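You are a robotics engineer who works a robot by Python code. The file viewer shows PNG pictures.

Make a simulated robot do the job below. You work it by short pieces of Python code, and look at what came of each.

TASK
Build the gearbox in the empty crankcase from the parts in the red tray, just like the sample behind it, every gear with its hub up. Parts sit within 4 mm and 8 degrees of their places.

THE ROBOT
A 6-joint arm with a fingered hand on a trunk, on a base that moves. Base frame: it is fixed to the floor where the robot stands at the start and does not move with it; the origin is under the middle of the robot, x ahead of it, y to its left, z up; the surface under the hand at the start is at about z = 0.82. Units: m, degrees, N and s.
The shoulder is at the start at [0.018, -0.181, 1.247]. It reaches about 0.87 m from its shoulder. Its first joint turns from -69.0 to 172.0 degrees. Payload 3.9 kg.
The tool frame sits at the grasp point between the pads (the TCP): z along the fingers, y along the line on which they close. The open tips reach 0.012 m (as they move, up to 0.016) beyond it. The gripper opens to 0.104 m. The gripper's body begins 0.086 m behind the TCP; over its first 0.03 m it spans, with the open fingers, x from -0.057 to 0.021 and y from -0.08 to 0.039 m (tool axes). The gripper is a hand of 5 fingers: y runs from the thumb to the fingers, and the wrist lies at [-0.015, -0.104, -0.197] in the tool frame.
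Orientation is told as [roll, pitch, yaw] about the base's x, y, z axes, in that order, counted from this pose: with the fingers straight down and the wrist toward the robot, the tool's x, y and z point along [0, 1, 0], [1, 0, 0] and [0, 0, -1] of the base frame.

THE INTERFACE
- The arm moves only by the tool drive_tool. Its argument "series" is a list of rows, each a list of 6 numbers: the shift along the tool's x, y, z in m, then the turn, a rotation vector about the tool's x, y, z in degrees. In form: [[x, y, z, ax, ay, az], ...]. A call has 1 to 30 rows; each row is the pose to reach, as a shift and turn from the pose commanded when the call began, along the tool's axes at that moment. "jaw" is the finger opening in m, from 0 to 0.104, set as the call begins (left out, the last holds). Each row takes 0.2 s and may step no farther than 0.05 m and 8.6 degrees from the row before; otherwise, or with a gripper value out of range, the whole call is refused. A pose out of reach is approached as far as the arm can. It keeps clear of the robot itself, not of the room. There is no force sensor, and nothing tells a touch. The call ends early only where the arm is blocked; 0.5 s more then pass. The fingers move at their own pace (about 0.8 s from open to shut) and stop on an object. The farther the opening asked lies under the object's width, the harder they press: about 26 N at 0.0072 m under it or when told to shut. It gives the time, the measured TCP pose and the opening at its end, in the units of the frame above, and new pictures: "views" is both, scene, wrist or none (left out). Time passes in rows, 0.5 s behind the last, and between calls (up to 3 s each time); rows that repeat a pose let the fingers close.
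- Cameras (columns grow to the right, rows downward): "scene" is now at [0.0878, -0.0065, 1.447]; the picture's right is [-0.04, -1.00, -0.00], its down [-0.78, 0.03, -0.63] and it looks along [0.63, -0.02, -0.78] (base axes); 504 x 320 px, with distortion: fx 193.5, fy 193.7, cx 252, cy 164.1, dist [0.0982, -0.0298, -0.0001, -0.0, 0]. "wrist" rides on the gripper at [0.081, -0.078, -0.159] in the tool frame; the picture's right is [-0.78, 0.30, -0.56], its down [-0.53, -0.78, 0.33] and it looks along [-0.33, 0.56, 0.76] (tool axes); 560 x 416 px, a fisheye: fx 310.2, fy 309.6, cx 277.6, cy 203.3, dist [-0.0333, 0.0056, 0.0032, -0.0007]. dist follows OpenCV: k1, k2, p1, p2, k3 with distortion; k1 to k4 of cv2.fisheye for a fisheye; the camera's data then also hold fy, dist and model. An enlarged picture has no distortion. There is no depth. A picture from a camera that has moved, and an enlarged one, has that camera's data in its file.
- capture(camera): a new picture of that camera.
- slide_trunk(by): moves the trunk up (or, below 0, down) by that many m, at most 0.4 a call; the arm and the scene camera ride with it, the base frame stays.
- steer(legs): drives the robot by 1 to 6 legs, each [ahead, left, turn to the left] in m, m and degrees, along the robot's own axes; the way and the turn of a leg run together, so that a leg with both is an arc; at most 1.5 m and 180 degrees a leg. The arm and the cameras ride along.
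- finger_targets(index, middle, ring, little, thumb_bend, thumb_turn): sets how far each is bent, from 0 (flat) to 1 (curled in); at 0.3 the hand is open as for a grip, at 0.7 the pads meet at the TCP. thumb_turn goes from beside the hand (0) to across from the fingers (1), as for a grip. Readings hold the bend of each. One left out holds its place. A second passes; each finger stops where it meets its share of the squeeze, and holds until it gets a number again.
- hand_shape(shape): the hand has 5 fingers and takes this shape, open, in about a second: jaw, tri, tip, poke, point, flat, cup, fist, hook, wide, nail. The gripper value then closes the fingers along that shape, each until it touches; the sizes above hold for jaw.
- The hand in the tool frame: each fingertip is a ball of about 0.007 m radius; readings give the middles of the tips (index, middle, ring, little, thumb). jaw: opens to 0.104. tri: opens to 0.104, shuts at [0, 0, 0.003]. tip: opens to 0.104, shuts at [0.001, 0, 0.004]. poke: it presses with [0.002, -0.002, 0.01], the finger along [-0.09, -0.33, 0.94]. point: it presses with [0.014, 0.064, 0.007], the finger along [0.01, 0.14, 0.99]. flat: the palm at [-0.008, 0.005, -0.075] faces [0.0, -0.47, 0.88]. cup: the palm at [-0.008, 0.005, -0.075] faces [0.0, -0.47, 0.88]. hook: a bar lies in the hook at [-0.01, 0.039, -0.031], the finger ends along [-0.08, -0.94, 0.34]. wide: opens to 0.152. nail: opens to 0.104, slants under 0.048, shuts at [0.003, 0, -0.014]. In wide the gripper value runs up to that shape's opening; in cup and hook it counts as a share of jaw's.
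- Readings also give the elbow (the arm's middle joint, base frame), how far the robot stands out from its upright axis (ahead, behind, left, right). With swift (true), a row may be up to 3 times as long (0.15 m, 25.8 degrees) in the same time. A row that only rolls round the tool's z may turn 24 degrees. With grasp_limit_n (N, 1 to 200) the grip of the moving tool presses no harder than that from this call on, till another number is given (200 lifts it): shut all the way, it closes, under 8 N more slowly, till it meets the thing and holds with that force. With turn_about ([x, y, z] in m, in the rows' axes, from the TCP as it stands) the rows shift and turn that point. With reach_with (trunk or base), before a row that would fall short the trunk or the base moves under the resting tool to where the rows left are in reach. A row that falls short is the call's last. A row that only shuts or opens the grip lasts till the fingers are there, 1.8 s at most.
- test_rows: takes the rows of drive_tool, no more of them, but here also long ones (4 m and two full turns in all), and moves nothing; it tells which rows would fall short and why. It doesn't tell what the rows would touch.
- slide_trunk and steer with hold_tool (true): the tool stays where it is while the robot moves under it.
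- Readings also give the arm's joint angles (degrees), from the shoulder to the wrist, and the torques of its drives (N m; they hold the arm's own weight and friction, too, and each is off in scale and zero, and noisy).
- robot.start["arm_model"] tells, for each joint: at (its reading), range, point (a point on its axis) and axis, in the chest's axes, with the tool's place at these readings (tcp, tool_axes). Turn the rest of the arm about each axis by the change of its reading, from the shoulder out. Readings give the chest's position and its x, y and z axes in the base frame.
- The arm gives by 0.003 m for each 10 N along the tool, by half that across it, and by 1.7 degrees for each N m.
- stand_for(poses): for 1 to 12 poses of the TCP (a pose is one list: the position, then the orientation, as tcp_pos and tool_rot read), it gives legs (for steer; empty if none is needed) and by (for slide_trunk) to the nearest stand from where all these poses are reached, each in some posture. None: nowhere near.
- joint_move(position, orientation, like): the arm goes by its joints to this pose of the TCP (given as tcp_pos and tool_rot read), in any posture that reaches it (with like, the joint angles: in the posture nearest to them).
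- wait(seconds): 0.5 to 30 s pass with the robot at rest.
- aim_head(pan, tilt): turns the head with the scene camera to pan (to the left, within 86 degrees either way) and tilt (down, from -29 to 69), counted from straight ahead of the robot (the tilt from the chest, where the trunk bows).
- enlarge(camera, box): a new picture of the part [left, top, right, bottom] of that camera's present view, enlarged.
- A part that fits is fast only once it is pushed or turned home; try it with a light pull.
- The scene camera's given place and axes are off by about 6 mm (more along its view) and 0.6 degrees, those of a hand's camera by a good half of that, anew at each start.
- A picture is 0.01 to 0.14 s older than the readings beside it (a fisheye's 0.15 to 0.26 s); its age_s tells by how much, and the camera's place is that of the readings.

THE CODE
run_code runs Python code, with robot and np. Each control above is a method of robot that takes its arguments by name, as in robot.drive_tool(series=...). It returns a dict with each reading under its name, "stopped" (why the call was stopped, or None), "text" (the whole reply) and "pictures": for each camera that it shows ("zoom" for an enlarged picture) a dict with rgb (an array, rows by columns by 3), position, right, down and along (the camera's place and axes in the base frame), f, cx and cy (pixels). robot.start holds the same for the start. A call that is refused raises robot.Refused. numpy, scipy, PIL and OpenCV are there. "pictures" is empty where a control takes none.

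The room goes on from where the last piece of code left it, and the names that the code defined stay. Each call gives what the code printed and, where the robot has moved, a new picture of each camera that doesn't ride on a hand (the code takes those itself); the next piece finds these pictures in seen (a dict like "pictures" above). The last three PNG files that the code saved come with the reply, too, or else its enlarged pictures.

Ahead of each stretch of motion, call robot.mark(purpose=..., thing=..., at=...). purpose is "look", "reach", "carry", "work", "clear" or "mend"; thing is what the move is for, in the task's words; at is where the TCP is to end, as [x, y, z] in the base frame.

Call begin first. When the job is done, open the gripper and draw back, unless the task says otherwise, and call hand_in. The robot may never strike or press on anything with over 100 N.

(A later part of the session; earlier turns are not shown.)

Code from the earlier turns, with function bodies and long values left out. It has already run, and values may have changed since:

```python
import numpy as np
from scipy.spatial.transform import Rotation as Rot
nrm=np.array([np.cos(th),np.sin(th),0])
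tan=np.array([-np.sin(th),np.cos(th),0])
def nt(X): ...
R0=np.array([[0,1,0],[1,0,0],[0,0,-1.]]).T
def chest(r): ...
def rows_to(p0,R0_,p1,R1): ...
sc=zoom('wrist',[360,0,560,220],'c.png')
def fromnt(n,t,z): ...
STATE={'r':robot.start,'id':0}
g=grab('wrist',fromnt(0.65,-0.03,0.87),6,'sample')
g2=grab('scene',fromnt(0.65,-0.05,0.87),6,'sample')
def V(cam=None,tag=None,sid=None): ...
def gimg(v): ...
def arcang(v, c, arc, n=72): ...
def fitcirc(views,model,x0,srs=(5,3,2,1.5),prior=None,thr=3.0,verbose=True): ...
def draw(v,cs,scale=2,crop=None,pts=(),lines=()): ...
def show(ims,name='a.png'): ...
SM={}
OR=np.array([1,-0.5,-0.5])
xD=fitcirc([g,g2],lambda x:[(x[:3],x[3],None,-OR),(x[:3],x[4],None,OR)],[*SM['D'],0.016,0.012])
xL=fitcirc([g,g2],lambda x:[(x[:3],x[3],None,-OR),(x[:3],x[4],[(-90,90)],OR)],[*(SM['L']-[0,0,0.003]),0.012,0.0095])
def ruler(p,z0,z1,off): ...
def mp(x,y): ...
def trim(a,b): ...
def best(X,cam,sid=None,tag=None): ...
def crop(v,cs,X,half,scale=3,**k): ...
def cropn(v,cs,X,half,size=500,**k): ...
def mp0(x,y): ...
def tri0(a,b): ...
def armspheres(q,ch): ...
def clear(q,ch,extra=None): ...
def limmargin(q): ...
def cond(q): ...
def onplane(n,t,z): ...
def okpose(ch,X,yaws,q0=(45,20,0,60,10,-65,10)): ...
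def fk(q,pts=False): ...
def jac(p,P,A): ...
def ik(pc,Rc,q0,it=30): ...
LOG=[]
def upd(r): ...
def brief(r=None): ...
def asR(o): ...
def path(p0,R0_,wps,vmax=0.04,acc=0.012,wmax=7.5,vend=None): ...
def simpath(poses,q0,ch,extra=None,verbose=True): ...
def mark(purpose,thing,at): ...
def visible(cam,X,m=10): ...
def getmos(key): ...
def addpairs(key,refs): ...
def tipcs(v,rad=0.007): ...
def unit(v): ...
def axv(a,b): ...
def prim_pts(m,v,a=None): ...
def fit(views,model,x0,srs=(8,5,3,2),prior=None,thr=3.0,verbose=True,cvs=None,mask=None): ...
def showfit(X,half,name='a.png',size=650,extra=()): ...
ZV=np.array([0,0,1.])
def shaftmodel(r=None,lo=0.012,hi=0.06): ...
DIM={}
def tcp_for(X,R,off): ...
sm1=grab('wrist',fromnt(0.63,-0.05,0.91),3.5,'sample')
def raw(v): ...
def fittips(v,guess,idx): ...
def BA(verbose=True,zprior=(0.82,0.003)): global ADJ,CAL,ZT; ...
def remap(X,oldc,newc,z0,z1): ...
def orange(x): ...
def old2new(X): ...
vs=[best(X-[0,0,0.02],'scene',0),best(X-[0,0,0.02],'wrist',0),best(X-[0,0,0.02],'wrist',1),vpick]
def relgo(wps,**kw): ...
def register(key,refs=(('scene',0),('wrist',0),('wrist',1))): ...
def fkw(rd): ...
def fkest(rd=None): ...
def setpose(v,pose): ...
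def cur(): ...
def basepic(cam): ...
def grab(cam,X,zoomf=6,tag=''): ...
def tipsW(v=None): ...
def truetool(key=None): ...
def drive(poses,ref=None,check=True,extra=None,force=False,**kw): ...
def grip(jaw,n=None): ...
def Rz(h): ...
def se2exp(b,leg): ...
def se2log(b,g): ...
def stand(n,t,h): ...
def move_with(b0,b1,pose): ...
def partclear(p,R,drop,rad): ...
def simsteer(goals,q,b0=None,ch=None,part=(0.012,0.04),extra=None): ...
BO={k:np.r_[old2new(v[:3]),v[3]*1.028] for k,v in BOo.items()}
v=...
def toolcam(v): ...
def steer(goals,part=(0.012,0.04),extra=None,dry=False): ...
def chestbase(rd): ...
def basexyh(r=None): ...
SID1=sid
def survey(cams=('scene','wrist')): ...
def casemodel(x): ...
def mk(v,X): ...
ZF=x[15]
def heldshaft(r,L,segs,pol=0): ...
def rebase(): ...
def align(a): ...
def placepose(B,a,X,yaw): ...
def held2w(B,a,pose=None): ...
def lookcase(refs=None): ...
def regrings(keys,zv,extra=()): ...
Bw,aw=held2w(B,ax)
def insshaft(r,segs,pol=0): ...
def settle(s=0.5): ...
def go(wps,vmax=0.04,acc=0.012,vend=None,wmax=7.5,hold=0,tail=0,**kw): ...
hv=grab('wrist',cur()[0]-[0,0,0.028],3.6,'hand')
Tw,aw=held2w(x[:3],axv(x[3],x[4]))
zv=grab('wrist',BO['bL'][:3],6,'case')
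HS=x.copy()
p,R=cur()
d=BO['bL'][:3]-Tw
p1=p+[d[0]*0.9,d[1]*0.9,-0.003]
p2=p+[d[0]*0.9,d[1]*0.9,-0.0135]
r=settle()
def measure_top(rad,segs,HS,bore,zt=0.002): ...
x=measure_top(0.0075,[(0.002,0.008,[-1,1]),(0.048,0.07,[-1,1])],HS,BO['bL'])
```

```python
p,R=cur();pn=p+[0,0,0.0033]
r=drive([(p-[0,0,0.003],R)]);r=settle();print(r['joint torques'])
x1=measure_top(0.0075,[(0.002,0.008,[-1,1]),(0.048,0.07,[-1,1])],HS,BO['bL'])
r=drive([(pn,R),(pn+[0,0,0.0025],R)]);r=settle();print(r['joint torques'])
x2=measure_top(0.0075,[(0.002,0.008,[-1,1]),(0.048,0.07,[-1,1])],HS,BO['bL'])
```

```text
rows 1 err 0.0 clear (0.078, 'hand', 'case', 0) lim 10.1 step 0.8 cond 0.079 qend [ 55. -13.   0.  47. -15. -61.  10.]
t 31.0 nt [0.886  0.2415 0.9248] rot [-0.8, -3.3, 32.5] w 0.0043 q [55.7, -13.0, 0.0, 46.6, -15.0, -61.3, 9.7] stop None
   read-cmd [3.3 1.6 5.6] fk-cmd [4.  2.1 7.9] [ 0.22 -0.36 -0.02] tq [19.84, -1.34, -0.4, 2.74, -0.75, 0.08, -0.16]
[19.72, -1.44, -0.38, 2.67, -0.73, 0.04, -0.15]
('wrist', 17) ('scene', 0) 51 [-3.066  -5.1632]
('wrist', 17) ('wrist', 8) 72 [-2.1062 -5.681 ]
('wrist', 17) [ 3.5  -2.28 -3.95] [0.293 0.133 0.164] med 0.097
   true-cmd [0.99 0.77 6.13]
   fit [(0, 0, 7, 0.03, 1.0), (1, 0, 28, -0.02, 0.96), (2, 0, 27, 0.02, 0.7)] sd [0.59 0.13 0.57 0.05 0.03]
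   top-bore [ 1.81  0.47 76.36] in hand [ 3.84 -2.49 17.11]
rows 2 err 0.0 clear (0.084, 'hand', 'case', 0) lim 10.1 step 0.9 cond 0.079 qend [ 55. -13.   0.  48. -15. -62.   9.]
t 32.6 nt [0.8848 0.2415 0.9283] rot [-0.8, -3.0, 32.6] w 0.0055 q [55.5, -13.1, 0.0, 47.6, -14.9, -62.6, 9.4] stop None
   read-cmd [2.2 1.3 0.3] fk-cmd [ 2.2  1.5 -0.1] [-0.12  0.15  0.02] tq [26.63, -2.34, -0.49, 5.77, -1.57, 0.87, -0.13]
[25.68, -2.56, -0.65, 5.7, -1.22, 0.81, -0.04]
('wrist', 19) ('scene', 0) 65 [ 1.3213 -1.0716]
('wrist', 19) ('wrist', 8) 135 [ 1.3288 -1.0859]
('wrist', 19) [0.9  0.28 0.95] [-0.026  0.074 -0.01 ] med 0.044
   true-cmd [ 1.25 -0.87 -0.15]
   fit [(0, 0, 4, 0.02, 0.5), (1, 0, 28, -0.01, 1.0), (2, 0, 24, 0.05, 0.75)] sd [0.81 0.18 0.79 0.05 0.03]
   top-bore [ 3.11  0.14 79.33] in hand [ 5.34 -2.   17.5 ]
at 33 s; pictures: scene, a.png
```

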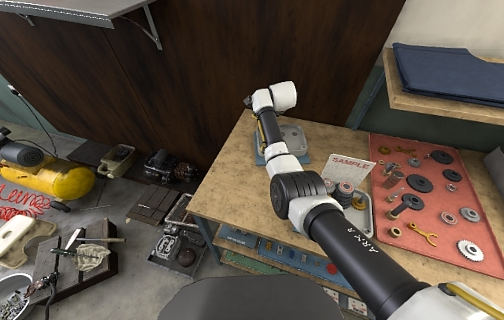

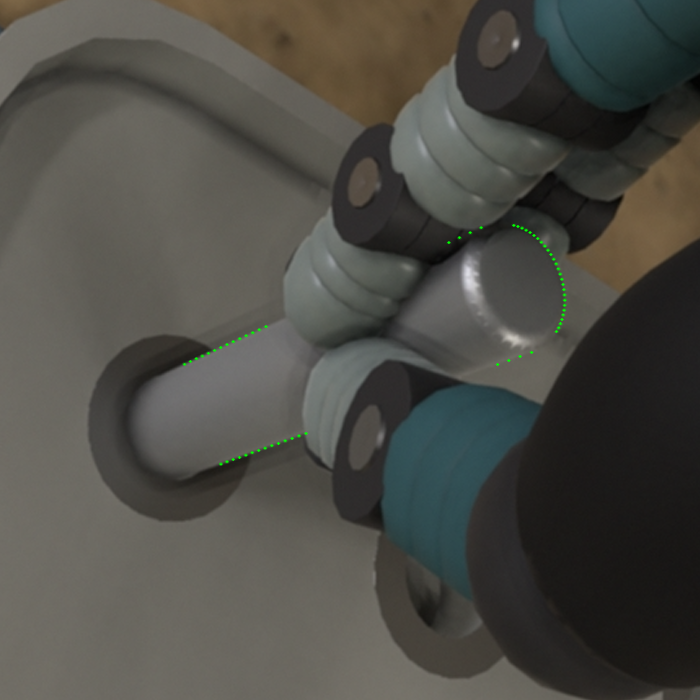

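```python
svs=[g2,g,V('wrist','sample',1)[0],sm1]
SMN={}
x=fit(svs,lambda x:[('c',x[:3],0.010,ZV,[(-100,100)],1)],old2new([*SM['rod'][:2],0.8766]));print('floor',nt(x));SZF=x[2];SMN['floor']=x
for k,rad,fl in(('L',0.0075,0.0004),('D',0.0087,0.0004),('rod',0.004,0.0004),('drum',0.016,0.0004)):
    x=fit(svs if k!='drum' else svs[:3],lambda x:[('c',x[:3]-[0,0,0.0005],x[3],ZV,[(100,260)],0),('c',x[:3]-[0,0,0.0005],x[3]-0.0012,ZV,[(-60,60)],0)][:1],[*old2new(SM[k]),rad-fl],srs=(4,3,2),prior=lambda x:[(x[3]-rad+fl)/0.00002]);SMN[k]=x;print(k,nt(x[:3]),(x[2]-SZF)*1000,x[3])
    if k=='L': showfit(x[:3],0.02,'a.png',400)
x=fit(svs,orange,[*old2new(xD[:3]),0.0162,0.0128]);print('bigB top',nt(x[:3]),(x[2]-SZF)*1000,x[3:]);SMN['bigB']=x
x=fit(svs,lambda x:[('c',x[:3],x[3],ZV,None,-OR),('c',x[:3],x[4],ZV,[(-90,90)],OR)],[*old2new(xL[:3]),0.0124,0.0102]);print('smallB top',nt(x[:3]),(x[2]-SZF)*1000,x[3:]);SMN['smallB']=x
cD=np.r_[SMN['bigB'][:2],SZF];cL=np.r_[SMN['smallB'][:2],SZF];cR_=np.r_[SMN['floor'][:2],SZF]
cs=[(cD+[0,0,z],r_) for z,r_ in((0.008,0.0405),(0.024,0.036),(0.040,0.0315),(0.056,0.0278))]+[(cL+[0,0,0.056],0.0293)]+[(cR_+[0,0,z],0.009) for z in(0.024,0.040,0.056)]
show([draw(sm1,cs,2)],'b.png')
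```

```text
fit [(0, 0, 41, -0.19, 1.0), (0, 1, 41, -0.03, 1.0), (0, 2, 41, 0.16, 0.95), (0, 3, 41, -0.2, 1.0)] sd [0.05 0.06 0.12]
floor [ 0.6041 -0.0315  0.8664]
   fit [(0, 0, 25, -0.7, 0.56), (0, 1, 31, -0.16, 0.87), (0, 2, 30, -0.16, 0.87), (0, 3, 31, 0.18, 0.87)] sd [0.11 0.14 0.15 0.01]
L [ 0.6577 -0.0043  0.943 ] 76.5580890231975 0.0071040366950695195
   fit [(0, 0, 33, 0.09, 0.94), (0, 1, 29, -0.02, 0.83), (0, 2, 33, -0.3, 0.7), (0, 3, 29, 0.08, 0.79)] sd [0.17 0.12 0.2  0.01]
D [ 0.6579 -0.0582  0.9434] 76.96437069827921 0.008303420431967896
   fit [(0, 0, 20, -0.24, 0.9), (0, 1, 28, -0.02, 0.54), (0, 2, 24, 0.01, 0.58), (0, 3, 30, 0.38, 0.47)] sd [0.09 0.12 0.17 0.01]
rod [ 0.6    -0.0338  0.9313] 64.88710376825534 0.0035985841494782524
   fit [(0, 0, 32, 0.14, 0.88), (0, 1, 23, 0.03, 0.96), (0, 2, 29, -0.12, 0.79)] sd [0.09 0.12 0.15 0.01]
drum [ 0.594  -0.0057  0.9262] 59.81630643269931 0.015601845592616584
   fit [(0, 0, 72, -0.05, 1.0), (0, 1, 72, 0.03, 1.0), (0, 2, 72, 0.04, 1.0), (0, 3, 72, 0.01, 1.0), (1, 0, 72, 0.13, 1.0), (1, 1, 72, -0.05, 1.0), (1, 2, 72, -0.01, 1.0), (1, 3, 72, -0.01, 1.0)] sd [0.05 0.04 0.07 0.01 0.01]
bigB top [ 0.6579 -0.0582  0.9414] 74.970801998839 [0.0161 0.0128]
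   fit [(0, 0, 72, -0.24, 1.0), (0, 1, 72, 0.04, 1.0), (0, 2, 72, -0.01, 1.0), (0, 3, 72, 0.06, 1.0), (1, 0, 37, 0.13, 1.0), (1, 1, 37, -0.04, 1.0), (1, 2, 37, 0.28, 1.0), (1, 3, 37, -0.17, 1.0)] sd [0.04 0.05 0.06 0.01 0.02]
smallB top [ 0.6576 -0.0044  0.9394] 72.97184213683705 [0.0123 0.0101]
at 33 s; pictures: a.png, b.png
```

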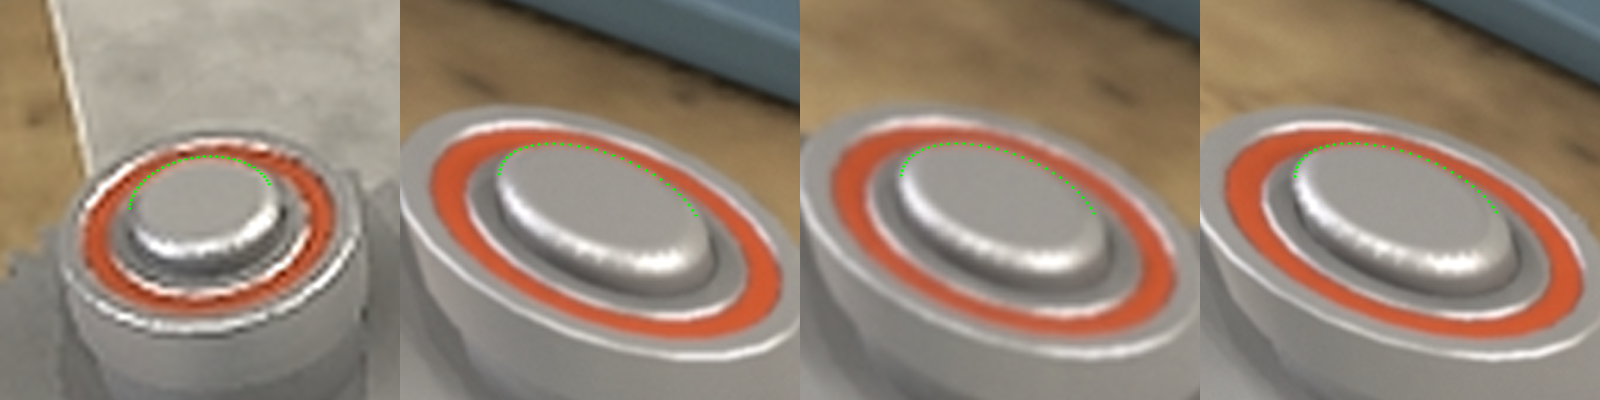

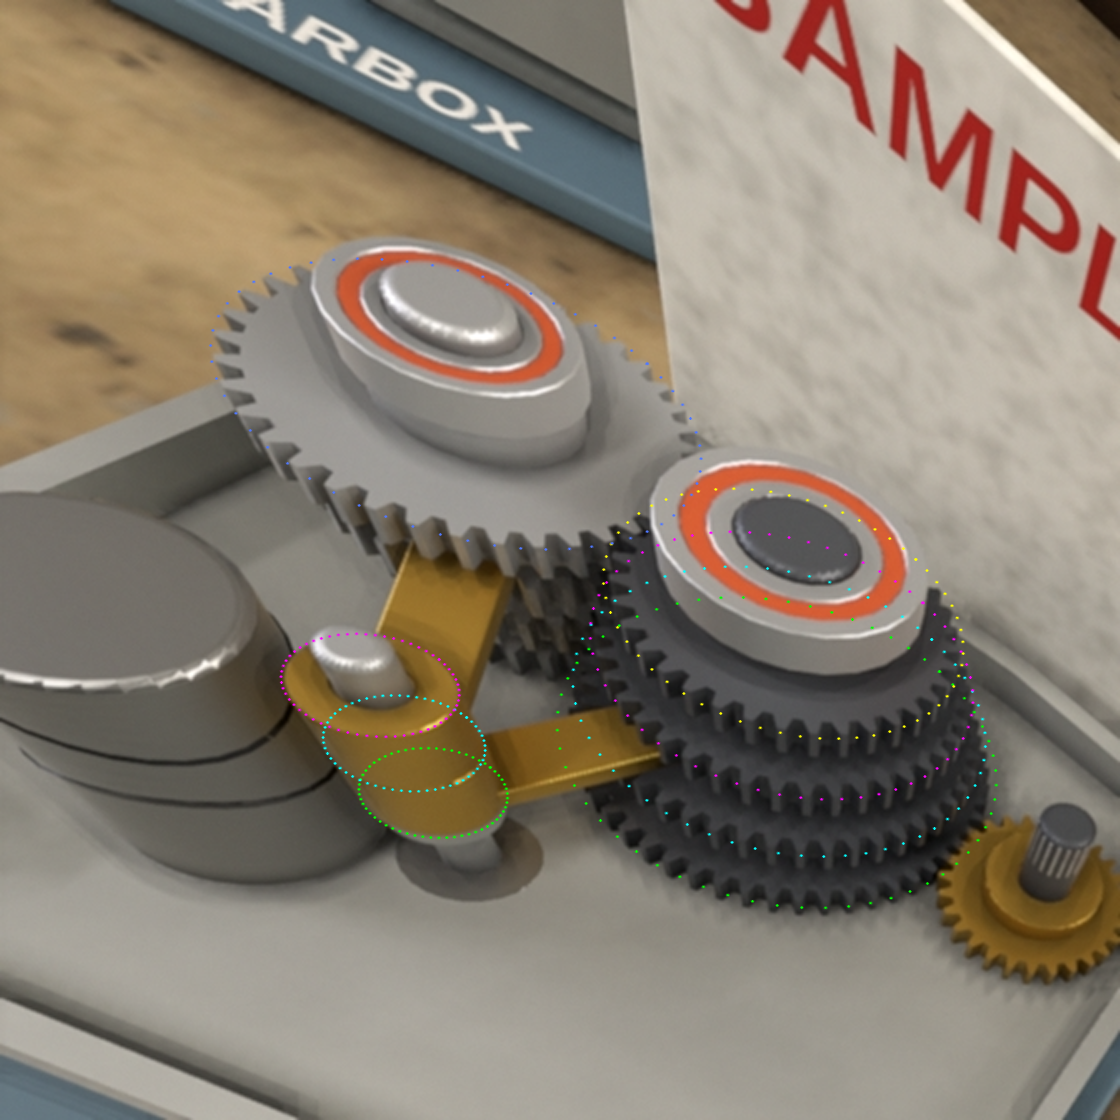

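```python
p,R=cur();pn=p+[-0.0022,0,-0.0028]
r=drive([(pn,R),(pn-[0,0,0.006],R),(pn-[0,0,0.012],R)]);r=settle();print(r['joint torques'],r['grip_width'])
x1=measure_top(0.0075,[(0.002,0.008,[-1,1]),(0.052,0.07,[-1,1])],HS,BO['bL'])
```

```text
rows 3 err 0.0 clear (0.072, 'hand', 'case', 2) lim 9.8 step 1.3 cond 0.08 qend [ 54. -13.   0.  48. -15. -61.  10.]
t 33.9 nt [0.8847 0.2424 0.9237] rot [-1.0, -3.9, 32.6] w 0.0051 q [55.2, -13.2, 0.0, 46.6, -15.6, -60.5, 9.9] stop None
   read-cmd [ 4.1  2.2 10.5] fk-cmd [ 3.1  2.1 10.9] [ 0.28 -0.86 -0.02] tq [14.13, -2.2, -0.39, 0.49, 0.21, -0.8, -0.13]
[13.77, -1.95, -0.17, 0.91, 0.14, -0.8, -0.15] 0.005
('wrist', 21) ('scene', 0) 20 [-4.5605 -7.2428]
('wrist', 21) ('wrist', 8) 19 [-4.5434 -7.0091]
('wrist', 21) [ 8.25 -4.96 -7.47] [0.368 0.112 0.252] med 0.174
   true-cmd [ 2.57  0.87 12.42]
   fit [(0, 0, 6, 0.28, 0.67), (1, 0, 22, -0.33, 0.77), (2, 0, 26, 0.13, 0.73)] sd [1.12 0.26 1.06 0.05 0.03]
   top-bore [ 6.59  0.26 74.15] in hand [ 8.09 -5.6  14.32]
at 34 s; pictures: scene, a.png
```

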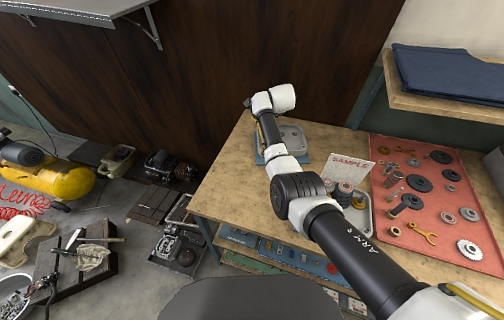

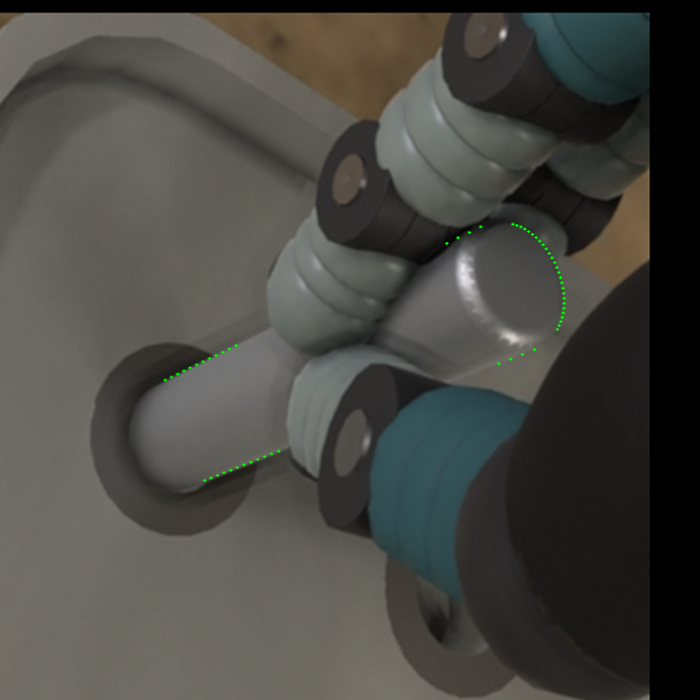

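```python
r=drive([(pn-[0,0,0.005],R),(pn,R),(pn+[0,0,0.0025],R)]);r=settle();print(r['joint torques'],r['grip_width'])
x2=measure_top(0.0075,[(0.002,0.008,[-1,1]),(0.052,0.07,[-1,1])],HS,BO['bL'])
```

```text
rows 3 err 0.0 clear (0.079, 'hand', 'case', 0) lim 10.0 step 0.8 cond 0.077 qend [ 55. -13.   0.  47. -15. -62.   9.]
t 35.5 nt [0.8836 0.242  0.9256] rot [-0.9, -3.0, 32.6] w 0.004 q [54.9, -13.5, 0.0, 48.4, -15.4, -62.7, 9.5] stop None
   read-cmd [ 3.1  1.6 -2.1] fk-cmd [ 1.9  3.1 -1.3] [-0.07  0.02  0.04] tq [25.39, -3.44, -0.54, 5.57, -1.11, 0.63, -0.09]
[26.81, -2.5, -0.68, 5.38, -1.09, 0.79, -0.07] 0.004
('wrist', 23) ('scene', 0) 67 [-0.9216  0.6278]
('wrist', 23) ('wrist', 8) 137 [-1.1405  0.5338]
('wrist', 23) [-1.62 -0.36  0.67] [ 0.057  0.048 -0.011] med 0.054
   true-cmd [-0.25  1.22 -1.17]
   fit [(0, 0, 8, 0.45, 0.75), (1, 0, 19, -0.45, 0.63), (2, 0, 26, 0.03, 0.77)] sd [1.06 0.25 0.97 0.05 0.04]
   top-bore [16.76 -2.16 62.42] in hand [ 16.73 -14.76   1.06]
at 36 s; pictures: scene, a.png
```

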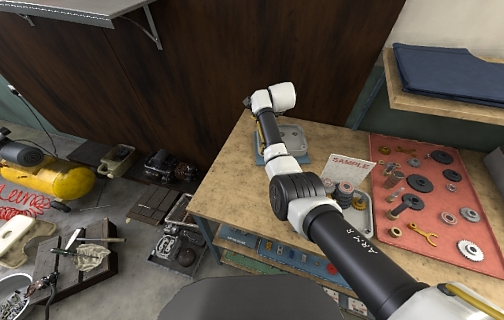

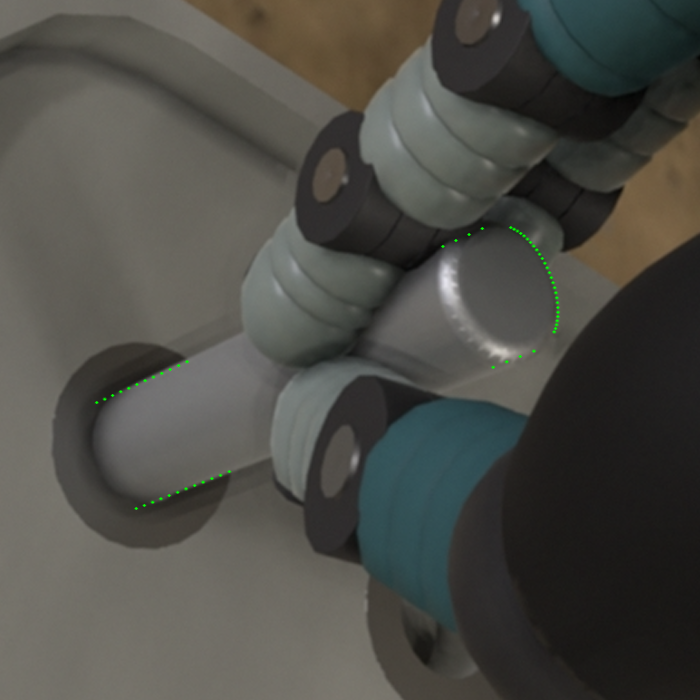

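```python
r=drive([(pn+[0,0,0.0055],R)]);r=settle();print(r['joint torques'],r['grip_width'])
sid=STATE['id'];survey(('wrist',));register(('wrist',sid),(('scene',0),('wrist',SID1)))
pt,Rt=truetool();print('   true-cmd',((pt-cur()[0])*1000).round(2),pt[2])
hv=grab('wrist',cur()[0]-[0,0,0.028],3.6,'hand');show([draw(V('wrist','hand',23)[-1],[],1.4),draw(hv,[],1.4)])
```

```text
rows 1 err 0.0 clear (0.089, 'hand', 'case', 0) lim 9.7 step 1.6 cond 0.084 qend [ 54. -13.   0.  50. -15. -64.   9.]
t 36.5 nt [0.8828 0.2424 0.9298] rot [-0.9, -3.0, 32.6] w 0.004 q [55.4, -13.4, 0.0, 48.3, -15.3, -63.1, 9.5] stop None
   read-cmd [ 2.2  1.8 -0.9] fk-cmd [3.4 2.7 0.3] [-0.11 -0.01 -0.05] tq [26.8, -3.01, -0.48, 5.27, -1.11, 0.74, -0.07]
[26.12, -2.54, -0.51, 5.33, -1.16, 0.79, -0.02] 0.004
('wrist', 25) ('scene', 0) 67 [-1.2413 -0.3857]
('wrist', 25) ('wrist', 8) 139 [-1.3712 -0.3887]
('wrist', 25) [-1.02 -1.12  0.63] [ 0.032  0.045 -0.009] med 0.059
   true-cmd [ 0.32  1.51 -0.54] 0.930143008499015
at 37 s; pictures: scene, a.png
```

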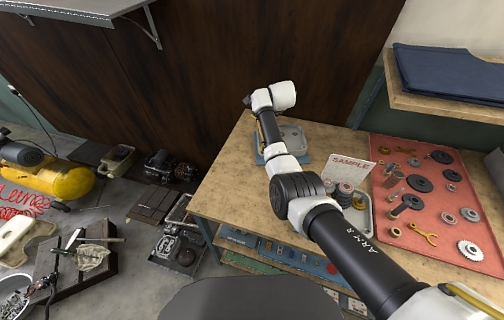

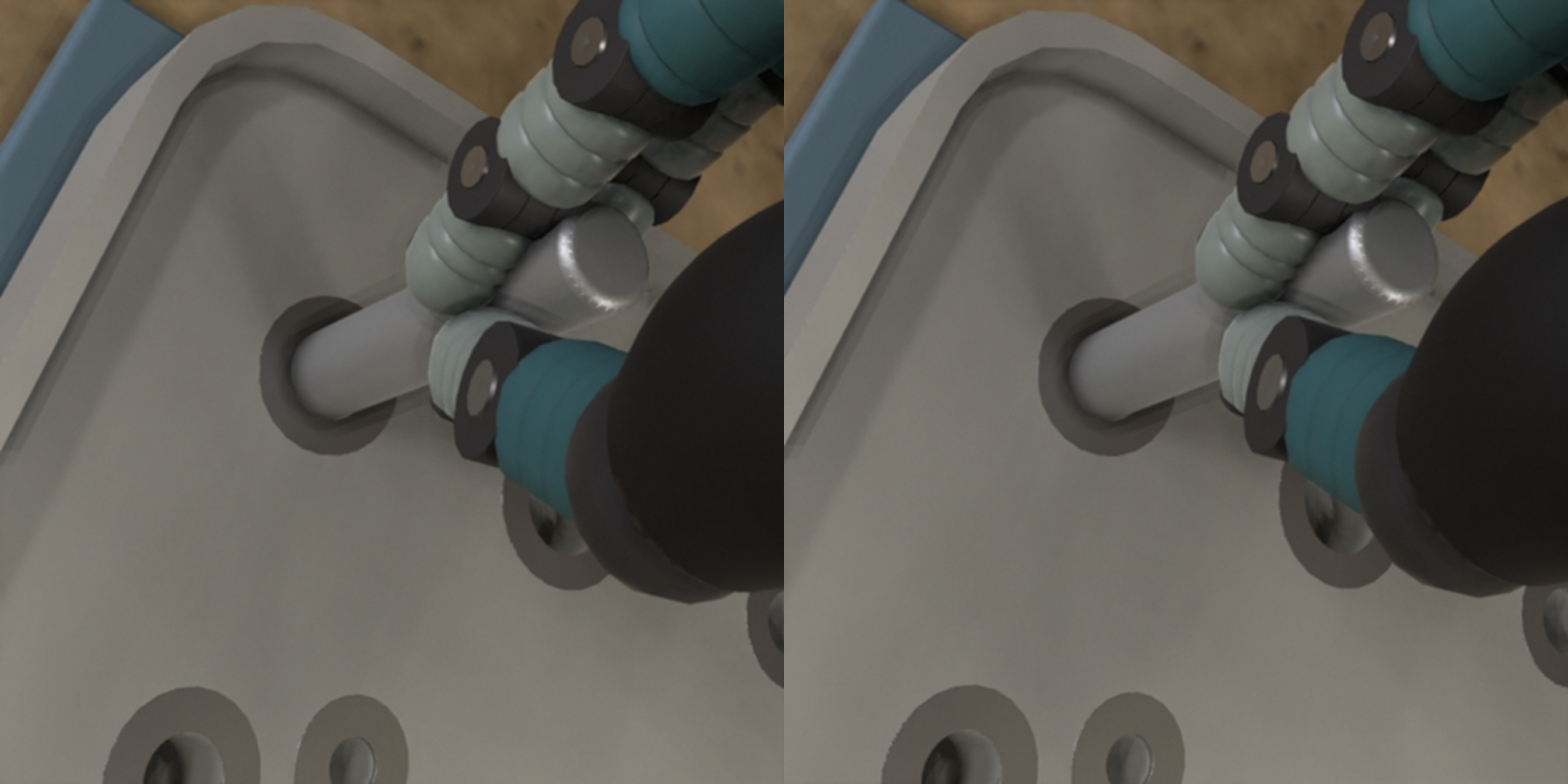

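```python
r=drive([(pn+[0,-0.0005,0.002],R),(pn+[0,-0.0005,0.0005],R)])
mark('clear','light gearbox shaft',pn+[0,0,0.06])
r=grip(0.04)
def rp(yaw,pitch=0): return Rz(yaw)@Rot.from_euler('y',-pitch,degrees=True).as_matrix()@R0
def plan(wps,start=None,q=None,ch=None,part=(0.012,0.02),extra=None,verbose=True,**kw):
    ps=path(*(start or cur()),wps,**kw)
    s=simpath(ps,STATE['r']['joint angles'] if q is None else q,ch or chest(STATE['r']),extra,verbose=False)
    dense=path(*(start or cur()),wps,vmax=0.01,acc=0.01,wmax=7.5/4)
    pcs=[partclear(p_,R_,*part)+(i,) for i,(p_,R_) in enumerate(dense)];pcs=[c for c in pcs if c[1] not in('table','case')]
    s['part']=min(pcs) if pcs else None;s['n']=len(ps);s['end']=ps[-1]
    if verbose: print('rows',len(ps),'err',round(s['err'],4),'clear',s['clear'],'part',s['part'],'lim',round(s['lim'],1),'step',round(s['step'],1),'cond',round(s['cond'],3),'q',s['q'].round(0))
    return s
p,R=cur()
for yaw in (-35,-20,-5):
  for pit in (0,8):
    Dp=fromnt(0.678,-0.230,0.90)
    print(yaw,pit)
    s=plan([(p+[0,0,0.06],R,0.03),(fromnt(0.69,0.06,1.04),rp(20,pit),0.08),(fromnt(0.675,-0.18,1.04),rp(yaw/2,pit),0.06),(Dp+[0,0,0.07],rp(yaw),0.03),(Dp,rp(yaw))])
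```

```text
rows 2 err 0.0 clear (0.084, 'hand', 'case', 1) lim 9.8 step 1.3 cond 0.083 qend [ 54. -13.   0.  49. -15. -63.   9.]
t 37.9 nt [0.8838 0.2419 0.9253] rot [-0.8, -3.0, 32.6] w 0.0041 q [55.1, -13.3, 0.0, 48.0, -15.2, -62.4, 9.5] stop None
   read-cmd [ 3.3  2.  -0.4] fk-cmd [3.5 2.9 0.7] [ 0.   -0.04  0.01] tq [26.47, -2.02, -0.62, 5.25, -1.21, 0.68, -0.07]
t 39.4 nt [0.8825 0.2419 0.9253] rot [-0.8, -2.9, 32.6] w 0.0392 q [55.0, -13.3, 0.0, 48.1, -15.2, -62.5, 9.5] stop None
   read-cmd [ 2.   1.8 -0.4] fk-cmd [2.5 2.1 1.1] [-0.05  0.03 -0.01] tq [25.08, -1.77, -0.64, 5.07, -1.22, 0.71, -0.07]
   tips [[0.0087, 0.0271, 0.0041], [-0.0089, 0.027, 0.0041], [0.0, -0.0275, 0.0032]] [0.55, 0.55, 0.95, 0.97, 0.56, 1.0]
-35 0
rows 21 err 0.0444 clear (0.027, 'cam', 'card', 20) part (0.02, 'card', 33) lim -7.6 step 27.7 cond 0.007 q [-11.  51.   0. 122.  13. -97.  87.]
-35 8
rows 21 err 0.0337 clear (0.027, 'cam', 'card', 20) part (0.02, 'card', 33) lim -2.4 step 40.4 cond 0.007 q [-39.  95.   0. 126.  31. -74. 128.]
-20 0
rows 20 err 0.1061 clear (0.042, 'cam', 'card', 19) part (0.019, 'card', 34) lim -6.6 step 34.6 cond 0.005 q [-22.  63.   0. 126.  21. -82.  87.]
-20 8
rows 20 err 0.1139 clear (0.042, 'cam', 'card', 19) part (0.019, 'card', 34) lim 1.4 step 32.1 cond 0.003 q [-27.  71.   0. 126.  23. -78.  95.]
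-5 0
rows 20 err 0.1508 clear (0.017, 'hand', 'card', 17) part (0.019, 'card', 33) lim -6.0 step 40.0 cond 0.001 q [-28.  75.   0. 128.  30. -63.  80.]
-5 8
rows 20 err 0.1716 clear (0.013, 'hand', 'stack', 17) part (0.019, 'card', 33) lim -2.5 step 40.0 cond 0.0 q [-36.  85.   0. 128.  31. -55.  89.]
at 39 s; pictures: scene
```

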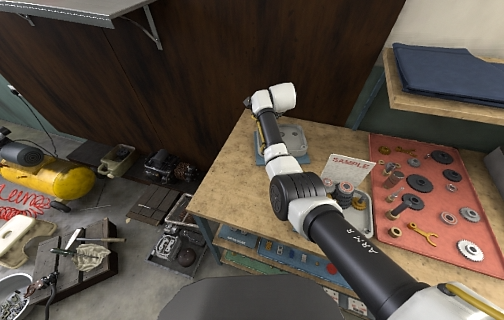

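```python
def basent(r=None):
    b=basexyh(r);return np.array([b[:2]@nrm[:2],b[:2]@tan[:2],b[2]])
print(basent())
CH1=chest(STATE['r']);B1=basexyh()
def chest_for(b): return move_with(B1,b,CH1)
p,R=cur()
for dn,dt,z,yaw in[(0.68,0.02,1.045,32),(0.68,0.06,1.045,32),(0.68,0.1,1.045,32),(0.685,0.06,1.03,32),(0.68,0.1,1.045,40)]:
    print(dn,dt,z,yaw)
    C=fromnt(dn,0.08+dt,z)
    s=plan([(p+[0,0,0.07],R,0.05),(C,rp(yaw))])
    for tb in(-0.25,-0.3):
        ST=stand(0.178,tb,32.3);simsteer([ST],s['q'],part=(0.078,0.01))
        st=move_with(B1,ST,s['end']);Dp=fromnt(0.678,-0.230,0.90)
        s2=plan([(Dp+[0,0,0.09],rp(yaw),0.03),(Dp,rp(yaw))],start=st,q=s['q'],ch=chest_for(ST))
```

```text
[ 0.1776  0.0792 32.2875]
0.68 0.02 1.045 32
rows 11 err 0.0 clear (0.089, 'elbow', 'stack', 4) part (0.077, 'card', 30) lim 0.9 step 11.9 cond 0.084 q [  34.  -19.    0.  120.  -20. -114.  -10.]
legs [[-0.119, -0.307, 0.013]] clear (0.036, 'hand', 'shelf') part (0.018, 'stack') nmax 0.178 tcp end [ 0.6804 -0.2291  1.045 ]
rows 7 err 0.0 clear (0.041, 'hand', 'shelf', 0) part (0.045, 'sample', 13) lim 2.4 step 5.4 cond 0.089 q [ 14. -17.   0. 115. -15. -90.  -7.]
legs [[-0.137, -0.354, 0.013]] clear (0.036, 'hand', 'shelf') part (0.018, 'stack') nmax 0.178 tcp end [ 0.6804 -0.2791  1.045 ]
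rows 7 err 0.0 clear (0.04, 'hand', 'shelf', 0) part (0.045, 'sample', 15) lim -4.4 step 6.4 cond 0.09 q [ 17. -25.   0. 109. -24. -85.  -8.]
0.68 0.06 1.045 32
rows 10 err 0.0 clear (0.095, 'elbow', 'stack', 0) part (0.114, 'card', 28) lim -3.4 step 12.5 cond 0.085 q [  35.  -26.    0.  115.  -28. -109.  -11.]
legs [[-0.119, -0.307, 0.013]] clear (0.036, 'hand', 'shelf') part (0.018, 'stack') nmax 0.178 tcp end [ 0.6804 -0.1891  1.045 ]
rows 7 err 0.0 clear (0.04, 'hand', 'shelf', 0) part (0.045, 'sample', 14) lim -2.4 step 5.3 cond 0.093 q [ 14. -17.   0. 115. -15. -90.  -7.]
legs [[-0.137, -0.354, 0.013]] clear (0.036, 'hand', 'shelf') part (0.018, 'stack') nmax 0.178 tcp end [ 0.6804 -0.2391  1.045 ]
rows 7 err 0.0 clear (0.041, 'hand', 'shelf', 0) part (0.045, 'sample', 13) lim -4.8 step 5.1 cond 0.097 q [ 17. -25.   0. 109. -24. -85.  -8.]
0.68 0.1 1.045 32
rows 10 err 0.0 clear (0.095, 'hand', 'case', 0) part (0.153, 'card', 27) lim -9.7 step 11.5 cond 0.084 q [  36.  -33.    0.  110.  -34. -103.  -10.]
legs [[-0.119, -0.307, 0.013]] clear (0.036, 'hand', 'shelf') part (0.018, 'stack') nmax 0.178 tcp end [ 0.6804 -0.1491  1.045 ]
rows 7 err 0.0 clear (0.04, 'hand', 'shelf', 0) part (0.038, 'card', 0) lim -8.3 step 6.1 cond 0.095 q [ 14. -17.   0. 115. -15. -90.  -7.]
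legs [[-0.137, -0.354, 0.013]] clear (0.036, 'hand', 'shelf') part (0.018, 'stack') nmax 0.178 tcp end [ 0.6804 -0.1991  1.045 ]
rows 7 err 0.0 clear (0.041, 'hand', 'shelf', 0) part (0.045, 'sample', 14) lim -9.1 step 4.7 cond 0.101 q [ 17. -25.   0. 109. -24. -85.  -8.]
0.685 0.06 1.03 32
rows 10 err 0.0 clear (0.094, 'elbow', 'stack', 3) part (0.111, 'card', 27) lim -2.4 step 12.4 cond 0.085 q [  33.  -25.    0.  114.  -27. -106.  -10.]
legs [[-0.119, -0.307, 0.013]] clear (0.037, 'hand', 'shelf') part (0.003, 'stack') nmax 0.178 tcp end [ 0.6854 -0.1891  1.03  ]
rows 7 err 0.0 clear (0.04, 'hand', 'shelf', 0) part (0.045, 'sample', 13) lim -1.4 step 4.9 cond 0.094 q [ 14. -17.   0. 115. -15. -90.  -7.]
legs [[-0.137, -0.354, 0.013]] clear (0.037, 'hand', 'shelf') part (0.003, 'stack') nmax 0.178 tcp end [ 0.6854 -0.2391  1.03  ]
rows 6 err 0.0 clear (0.042, 'hand', 'shelf', 0) part (0.045, 'sample', 12) lim -4.5 step 5.4 cond 0.099 q [ 17. -25.   0. 109. -24. -85.  -8.]
0.68 0.1 1.045 40
rows 10 err 0.0 clear (0.095, 'hand', 'case', 0) part (0.153, 'card', 27) lim -6.8 step 11.7 cond 0.084 q [  36.  -30.    0.  111.  -26. -107.  -15.]
legs [[-0.119, -0.307, 0.013]] clear (0.034, 'hand', 'shelf') part (0.018, 'stack') nmax 0.178 tcp end [ 0.6804 -0.1491  1.045 ]
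rows 7 err 0.0 clear (0.036, 'hand', 'shelf', 0) part (0.038, 'card', 0) lim -5.4 step 6.2 cond 0.091 q [ 15. -13.   0. 116.  -7. -92. -12.]
legs [[-0.137, -0.354, 0.013]] clear (0.034, 'hand', 'shelf') part (0.018, 'stack') nmax 0.178 tcp end [ 0.6804 -0.1991  1.045 ]
rows 7 err 0.0 clear (0.036, 'hand', 'shelf', 0) part (0.045, 'sample', 14) lim -6.2 step 4.8 cond 0.1 q [ 17. -22.   0. 110. -16. -88. -14.]
at 39 s; pictures: none, as the robot has not moved
```

```python
for dn,dt,z,yaw,pit in[(0.68,-0.01,1.045,32,8),(0.68,0.0,1.045,32,12),(0.68,0.0,1.045,25,10),(0.69,0.0,1.045,32,6)]:
    print(dn,dt,z,yaw,pit)
    C=fromnt(dn,0.08+dt,z)
    s=plan([(p+[0,0,0.07],R,0.05),(C,rp(yaw,pit))])
    for nb,tb,h in((0.178,-0.2,32.3),(0.13,-0.2,32.3),(0.13,-0.15,22)):
        ST=stand(nb,tb,h);simsteer([ST],s['q'],part=(0.078,0.01))
        st=move_with(B1,ST,s['end']);Dp=fromnt(0.678,-0.230,0.90);y2=yaw+h-32.3
        s2=plan([(Dp+[0,0,0.09],rp(y2),0.03),(Dp,rp(y2))],start=st,q=s['q'],ch=chest_for(ST))
```

```text
0.68 -0.01 1.045 32 8
rows 11 err 0.0 clear (0.086, 'elbow', 'stack', 4) part (0.052, 'card', 32) lim 5.2 step 13.5 cond 0.075 q [  28.  -13.    0.  130.  -14. -110.   -9.]
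legs [[-0.101, -0.26, 0.013]] clear (0.04, 'hand', 'shelf') part (0.011, 'card') nmax 0.178 tcp end [ 0.6804 -0.2091  1.045 ]
rows 7 err 0.0 clear (0.045, 'hand', 'shelf', 0) part (0.045, 'sample', 13) lim 4.9 step 5.6 cond 0.075 q [ 11.  -5.   0. 121.  -5. -93.  -2.]
legs [[-0.145, -0.243, 0.013]] clear (0.055, 'hand', 'shelf') part (0.019, 'stack') nmax 0.178 tcp end [ 0.6324 -0.2091  1.045 ]
rows 7 err 0.0 clear (0.067, 'hand', 'shelf', 2) part (0.045, 'sample', 15) lim 5.5 step 5.5 cond 0.077 q [ 17.  -0.   0. 112.  -1. -90.   0.]
legs [[-0.109, -0.207, -10.287]] clear (0.052, 'hand', 'shelf') part (0.017, 'card') nmax 0.178 tcp end [ 0.6227 -0.2488  1.045 ]
rows 7 err 0.0 clear (0.072, 'hand', 'shelf', 2) part (0.045, 'sample', 15) lim 6.2 step 7.6 cond 0.079 q [ 21.  -9.   0. 106.  -9. -88.  -2.]
0.68 0.0 1.045 32 12
rows 11 err 0.0 clear (0.088, 'elbow', 'stack', 4) part (0.06, 'card', 31) lim 5.7 step 13.8 cond 0.076 q [  26.  -17.    0.  131.  -16. -104.  -11.]
legs [[-0.101, -0.26, 0.013]] clear (0.042, 'hand', 'shelf') part (0.006, 'card') nmax 0.178 tcp end [ 0.6804 -0.1991  1.045 ]
rows 7 err 0.0 clear (0.047, 'hand', 'shelf', 0) part (0.045, 'sample', 14) lim 6.3 step 5.7 cond 0.076 q [ 11.  -5.   0. 121.  -5. -93.  -2.]
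legs [[-0.145, -0.243, 0.013]] clear (0.059, 'hand', 'shelf') part (0.019, 'card') nmax 0.178 tcp end [ 0.6324 -0.1991  1.045 ]
rows 7 err 0.0 clear (0.068, 'hand', 'shelf', 2) part (0.045, 'sample', 15) lim 8.7 step 6.2 cond 0.078 q [ 17.  -0.   0. 112.  -1. -90.   0.]
legs [[-0.109, -0.207, -10.287]] clear (0.056, 'hand', 'shelf') part (0.015, 'card') nmax 0.178 tcp end [ 0.6244 -0.239   1.045 ]
rows 7 err 0.0 clear (0.072, 'hand', 'shelf', 2) part (0.045, 'sample', 15) lim 7.0 step 8.3 cond 0.08 q [ 21.  -9.   0. 106.  -9. -88.  -2.]
0.68 0.0 1.045 25 10
rows 11 err 0.0 clear (0.09, 'elbow', 'stack', 3) part (0.06, 'card', 31) lim 1.5 step 13.4 cond 0.082 q [  27.  -21.    0.  128.  -26. -103.  -10.]
legs [[-0.101, -0.26, 0.013]] clear (0.044, 'hand', 'shelf') part (0.008, 'card') nmax 0.178 tcp end [ 0.6804 -0.1991  1.045 ]
rows 7 err 0.0 clear (0.049, 'hand', 'shelf', 0) part (0.045, 'sample', 14) lim 3.4 step 5.6 cond 0.082 q [ 11.  -9.   0. 120. -12. -92.   1.]
legs [[-0.145, -0.243, 0.013]] clear (0.06, 'hand', 'shelf') part (0.019, 'stack') nmax 0.178 tcp end [ 0.6324 -0.1991  1.045 ]
rows 7 err 0.0 clear (0.069, 'hand', 'shelf', 2) part (0.045, 'sample', 15) lim 4.5 step 6.9 cond 0.084 q [ 18.  -3.   0. 111.  -7. -90.   5.]
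legs [[-0.109, -0.207, -10.287]] clear (0.058, 'hand', 'shelf') part (0.017, 'card') nmax 0.178 tcp end [ 0.6244 -0.239   1.045 ]
rows 7 err 0.0 clear (0.074, 'hand', 'shelf', 2) part (0.045, 'sample', 15) lim 3.0 step 7.5 cond 0.086 q [ 21. -12.   0. 105. -16. -87.   3.]
0.69 0.0 1.045 32 6
rows 11 err 0.0 clear (0.085, 'elbow', 'stack', 4) part (0.057, 'card', 31) lim 4.9 step 12.8 cond 0.081 q [  31.  -14.    0.  125.  -14. -110.   -8.]
legs [[-0.101, -0.26, 0.013]] clear (0.031, 'hand', 'shelf') part (0.003, 'card') nmax 0.178 tcp end [ 0.6904 -0.1991  1.045 ]
rows 7 err 0.0 clear (0.039, 'hand', 'shelf', 0) part (0.045, 'sample', 14) lim 4.6 step 5.7 cond 0.079 q [ 11.  -5.   0. 121.  -5. -93.  -2.]
legs [[-0.145, -0.243, 0.013]] clear (0.047, 'hand', 'shelf') part (0.016, 'card') nmax 0.178 tcp end [ 0.6424 -0.1991  1.045 ]
rows 7 err 0.0 clear (0.066, 'hand', 'shelf', 2) part (0.045, 'sample', 15) lim 5.2 step 5.5 cond 0.083 q [ 17.  -0.   0. 112.  -1. -90.   0.]
legs [[-0.109, -0.207, -10.287]] clear (0.043, 'hand', 'shelf') part (0.012, 'card') nmax 0.178 tcp end [ 0.6343 -0.2408  1.045 ]
rows 7 err 0.0 clear (0.07, 'hand', 'shelf', 2) part (0.045, 'sample', 14) lim 6.0 step 6.1 cond 0.085 q [ 21.  -9.   0. 106.  -9. -88.  -2.]
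at 39 s; pictures: none, as the robot has not moved
```

```python
CARRY_T=(fromnt(0.76,0.19,1.05),rp(32.7))
ST=stand(0.04,-0.2,32.3);Dp=fromnt(0.678,-0.230,0.9168)
s=plan([(p+[0,0,0.07],R,0.05),CARRY_T]);simsteer([ST],s['q'],part=(0.078,0.01))
st=move_with(B1,ST,s['end'])
s2=plan([(fromnt(0.66,-0.21,1.02),rp(32.7),0.05),(Dp+[0,0,0.028],rp(32.7))],start=st,q=s['q'],ch=chest_for(ST))
assert s['lim']>4 and s2['lim']>4 and s2['err']<1e-3
r=go([(p+[0,0,0.07],R,0.05),CARRY_T],acc=0.01)
mark('reach','dark gearbox shaft',Dp-[0,0,0.016])
r=steer([ST])
```

```text
rows 8 err 0.0 clear (0.095, 'elbow', 'stack', 0) part None lim 2.4 step 10.8 cond 0.085 q [  45.  -21.    0.   94.  -20. -100.   -2.]
legs [[-0.229, -0.211, 0.013]] clear (0.055, 'hand', 'shelf') part (0.023, 'stack') nmax 0.178 tcp end [ 0.6224 -0.0891  1.05  ]
rows 8 err 0.0 clear (0.068, 'hand', 'shelf', 4) part (0.059, 'card', 5) lim 4.1 step 6.3 cond 0.127 q [ 34.   5.   0.  95.   6. -90.   0.]
Traceback (most recent call last):
  File "code56", line 7, in <module>
    assert s['lim']>4 and s2['lim']>4 and s2['err']<1e-3
           ^^^^^^^^^^^^^^^^^^^^^^^^^^^^^^^^^^^^^^^^^^^^^
AssertionError
at 39 s; pictures: none, as the robot has not moved
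```

```python
CARRY_T=(fromnt(0.745,0.155,1.05),rp(34))
s=plan([(p+[0,0,0.07],R,0.05),CARRY_T]);simsteer([ST],s['q'],part=(0.078,0.01))
st=move_with(B1,ST,s['end'])
s2=plan([(fromnt(0.66,-0.21,1.02),rp(32.7),0.05),(Dp+[0,0,0.028],rp(32.7))],start=st,q=s['q'],ch=chest_for(ST))
assert s['lim']>4 and s2['lim']>4 and s2['err']<1e-3
r=go([(p+[0,0,0.07],R,0.05),CARRY_T],acc=0.01)
mark('reach','dark gearbox shaft',Dp-[0,0,0.016])
r=steer([ST])
r=go([(fromnt(0.665,-0.215,1.01),rp(32.7),0.05),(Dp+[0,0,0.028],rp(32.7))]);r=settle()
def looktray(refs=None,sr=10):
    sid=STATE['id'];survey(('wrist',));register(('wrist',sid),refs or (('scene',0),('wrist',0),('wrist',3)));rebase()
looktray()
v=grab('wrist',Dp-[0,0,0.03],4,'pick')
vs=[best(Dp-[0,0,0.02],'scene',0),best(Dp-[0,0,0.02],'wrist',1),v]
x=fit(vs,shaftmodel(lo=0.004,hi=0.045),[*Dp,0,0,0.0087],prior=lambda x:x[3:5]/0.003);print(nt(x[:3]),np.degrees(x[3:5]),x[5]);DIM['Dsh']=x
showfit(x[:3]-[0,0,0.04],0.06,'a.png',500)
sc=grab('scene',BO['bL'][:3]+[0,0,0.04],6,'case');show([draw(sc,[(BO['bL'][:3]+[0,0,0.076],0.0075)],2)],'b.png')
```

```text
rows 9 err 0.0 clear (0.091, 'elbow', 'stack', 4) part (0.129, 'card', 22) lim 5.4 step 10.9 cond 0.084 q [  43.  -18.    0.  102.  -17. -105.   -5.]
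legs [[-0.229, -0.211, 0.013]] clear (0.053, 'hand', 'shelf') part (0.023, 'card') nmax 0.178 tcp end [ 0.6074 -0.1241  1.05  ]
rows 7 err 0.0 clear (0.068, 'hand', 'shelf', 3) part (0.059, 'sample', 17) lim 7.5 step 6.3 cond 0.121 q [ 34.   5.   0.  95.   6. -90.   0.]
rows 9 err 0.0 clear (0.091, 'elbow', 'stack', 4) lim 5.4 step 11.7 cond 0.084 qend [  43.  -18.    0.  102.  -17. -105.   -5.]
would fall short: row 8, 9 (row 8: the arm would meet the robot's body; short by 0.005 m and 0.0 degrees; the last pose is in reach with the trunk moved by -0.05 m; with reach_with the robot looks for a place from which the rows are in reach)
fingertips at the last pose, as now bent (base frame): [[0.722, 0.319, 1.046], [0.732, 0.304, 1.046], [0.713, 0.272, 1.106], [0.719, 0.261, 1.113], [0.682, 0.281, 1.047]]
Traceback (most recent call last):
  File "code57", line 7, in <module>
    r=go([(p+[0,0,0.07],R,0.05),CARRY_T],acc=0.01)
  File "code46", line 7, in go
    return drive(ps,**kw)
  File "code35", line 10, in drive
    if not force and (bad or s['clear'][0]<0.003): raise RuntimeError('path not clear')
                                                   ^^^^^^^^^^^^^^^^^^^^^^^^^^^^^^^^^^^^
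RuntimeError: path not clear
at 39 s; pictures: scene
```

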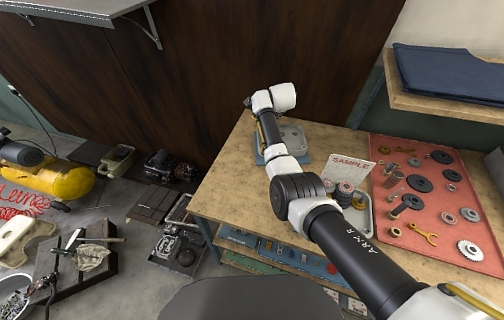

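```python
def testpose(wps):
    ps=path(*cur(),wps);rows=[[float(a) for a in rows_to(*cur(),p_,R_)] for p_,R_ in ps]
    tr=robot.test_rows(series=rows[:30]);s=simpath(ps,STATE['r']['joint angles'],chest(STATE['r']),verbose=False)
    return ('OK' if 'would fall short' not in tr else tr['would fall short'][:75]),s['q'].round(0).astype(int).tolist()
for n,t,z,yaw,pit in [(0.745,0.13,1.05,34,0),(0.745,0.11,1.05,34,0),(0.72,0.1,1.05,34,0),(0.72,0.08,1.04,34,0),(0.70,0.06,1.03,34,4),(0.69,0.05,1.03,34,8),(0.69,0.02,1.03,34,8),(0.69,0.07,1.03,45,6),(0.69,0.0,1.03,25,8),(0.76,0.17,1.05,40,0)]:
    print(n,t,z,yaw,pit,testpose([(p+[0,0,0.07],R,0.05),(fromnt(n,t,z),rp(yaw,pit))]))
```

```text
0.745 0.13 1.05 34 0 ('OK', [42, -14, 0, 105, -13, -108, -5])
0.745 0.11 1.05 34 0 ('OK', [41, -10, 0, 108, -10, -110, -4])
0.72 0.1 1.05 34 0 ('OK', [38, -12, 0, 114, -11, -113, -6])
0.72 0.08 1.04 34 0 ('OK', [36, -7, 0, 116, -7, -113, -4])
0.7 0.06 1.03 34 4 ('OK', [29, -5, 0, 125, -4, -111, -4])
0.69 0.05 1.03 34 8 ('OK', [25, -4, 0, 130, -3, -108, -3])
0.69 0.02 1.03 34 8 ('OK', [22, 7, 0, 134, 8, -108, 4])
0.69 0.07 1.03 45 6 ('OK', [27, -2, 0, 128, 7, -111, -7])
0.69 0.0 1.03 25 8 ('OK', [21, 6, 0, 134, 1, -109, 8])
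0.76 0.17 1.05 40 0 ('OK', [45, -16, 0, 98, -11, -104, -7])
at 39 s; pictures: scene
```

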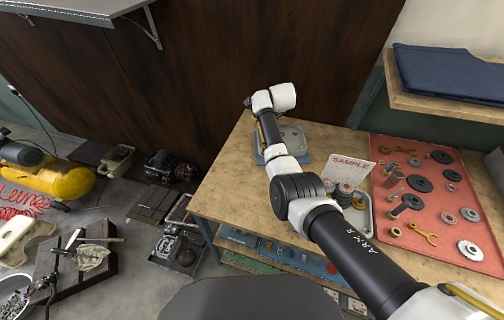

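```python
CARRY_T=(fromnt(0.735,0.122,1.05),rp(34));ST=stand(0.03,-0.19,32.3)
print(testpose([(p+[0,0,0.07],R,0.05),CARRY_T]))
r=go([(p+[0,0,0.07],R,0.05),CARRY_T],acc=0.01)
mark('reach','dark gearbox shaft',Dp-[0,0,0.016])
r=steer([ST])
r=go([(fromnt(0.665,-0.22,1.01),rp(32.7),0.05),(Dp+[0,0,0.028],rp(32.7))]);r=settle()
def looktray(refs=None,sr=10):
    sid=STATE['id'];survey(('wrist',));register(('wrist',sid),refs or (('scene',0),('wrist',0),('wrist',3)));rebase()
looktray()
v=grab('wrist',Dp-[0,0,0.03],4,'pick')
vs=[best(Dp-[0,0,0.02],'scene',0),best(Dp-[0,0,0.02],'wrist',1),v]
x=fit(vs,shaftmodel(lo=0.004,hi=0.045),[*Dp,0,0,0.0087],prior=lambda x:x[3:5]/0.003);print(nt(x[:3]),np.degrees(x[3:5]),x[5]);DIM['Dsh']=x
showfit(x[:3]-[0,0,0.04],0.06,'a.png',500)
sc=grab('scene',BO['bL'][:3]+[0,0,0.04],6,'case');show([draw(sc,[(BO['bL'][:3]+[0,0,0.076],0.0075)],2)],'b.png')
```

```text
('OK', [40, -14, 0, 108, -13, -109, -5])
rows 10 err 0.0 clear (0.083, 'elbow', 'stack', 6) lim 5.6 step 11.2 cond 0.084 qend [  40.  -14.    0.  108.  -13. -109.   -5.]
t 41.9 nt [0.7377 0.1224 1.0478] rot [0.3, 0.1, 34.0] w 0.0392 q [40.8, -13.8, 0.0, 107.4, -13.5, -109.1, -5.3] stop None
   read-cmd [ 2.5  0.9 -2.2] fk-cmd [ 4.4  2.8 -1.1] [-0.08  0.08 -0.02] tq [20.11, -1.7, -0.55, 3.31, -0.61, 0.66, -0.05]
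legs [[-0.235, -0.198, 0.013]] clear (0.054, 'hand', 'shelf') part (0.03, 'card') nmax 0.178 tcp end [ 0.5899 -0.1444  1.0502]
t 44.8 nt [ 0.5911 -0.1463  1.0481] rot [0.3, 0.1, 34.0] w 0.0392 q [40.9, -13.6, 0.0, 107.3, -13.3, -109.2, -5.2] stop None
   base 0.0294 -0.1887 32.29105274457953 miss [-0.9  1.1 -0. ] read-cmd [ 4.5  0.8 -1.9] fk-cmd [ 5.1  2.4 -0.6] [ 0.      0.     34.0037]
rows 7 err 0.0 clear (0.071, 'hand', 'shelf', 3) lim 6.1 step 6.0 cond 0.111 qend [ 35.   8.   0.  93.   8. -89.   0.]
t 46.7 nt [ 0.6809 -0.2296  0.9426] rot [0.3, 0.0, 32.8] w 0.0392 q [35.2, 7.4, 0.0, 92.5, 7.7, -88.8, 0.1] stop None
   read-cmd [ 2.8  1.  -2.2] fk-cmd [2.6 1.  0.3] [ 0.15 -0.01 -0.04] tq [19.72, 1.13, -0.81, 4.44, -0.96, 0.76, -0.11]
('wrist', 31) ('scene', 0) 193 [-0.9089 -3.5894]
('wrist', 31) ('wrist', 0) 191 [-0.5925 -2.5144]
('wrist', 31) ('wrist', 3) 119 [-0.6783 -2.1544]
('wrist', 31) [ 0.81 -1.28  3.14] [ 0.099 -0.048  0.153] med 0.063
   rebase [ 3.03  1.2  -1.6 ] [ 0.18 -0.   -0.05]
   fit [(0, 0, 53, 0.24, 0.91), (0, 1, 54, 0.15, 0.83), (0, 2, 54, -0.05, 1.0), (1, 0, 27, 0.37, 1.0), (1, 1, 27, 0.2, 1.0), (1, 2, 27, -0.41, 0.74)] sd [0.08 0.02 0.12 1.42 0.79 0.01]
[ 0.6779 -0.2303  0.9173] [ 0.084  -0.0049] 0.008846666230439263
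at 47 s; pictures: scene, a.png, b.png
```

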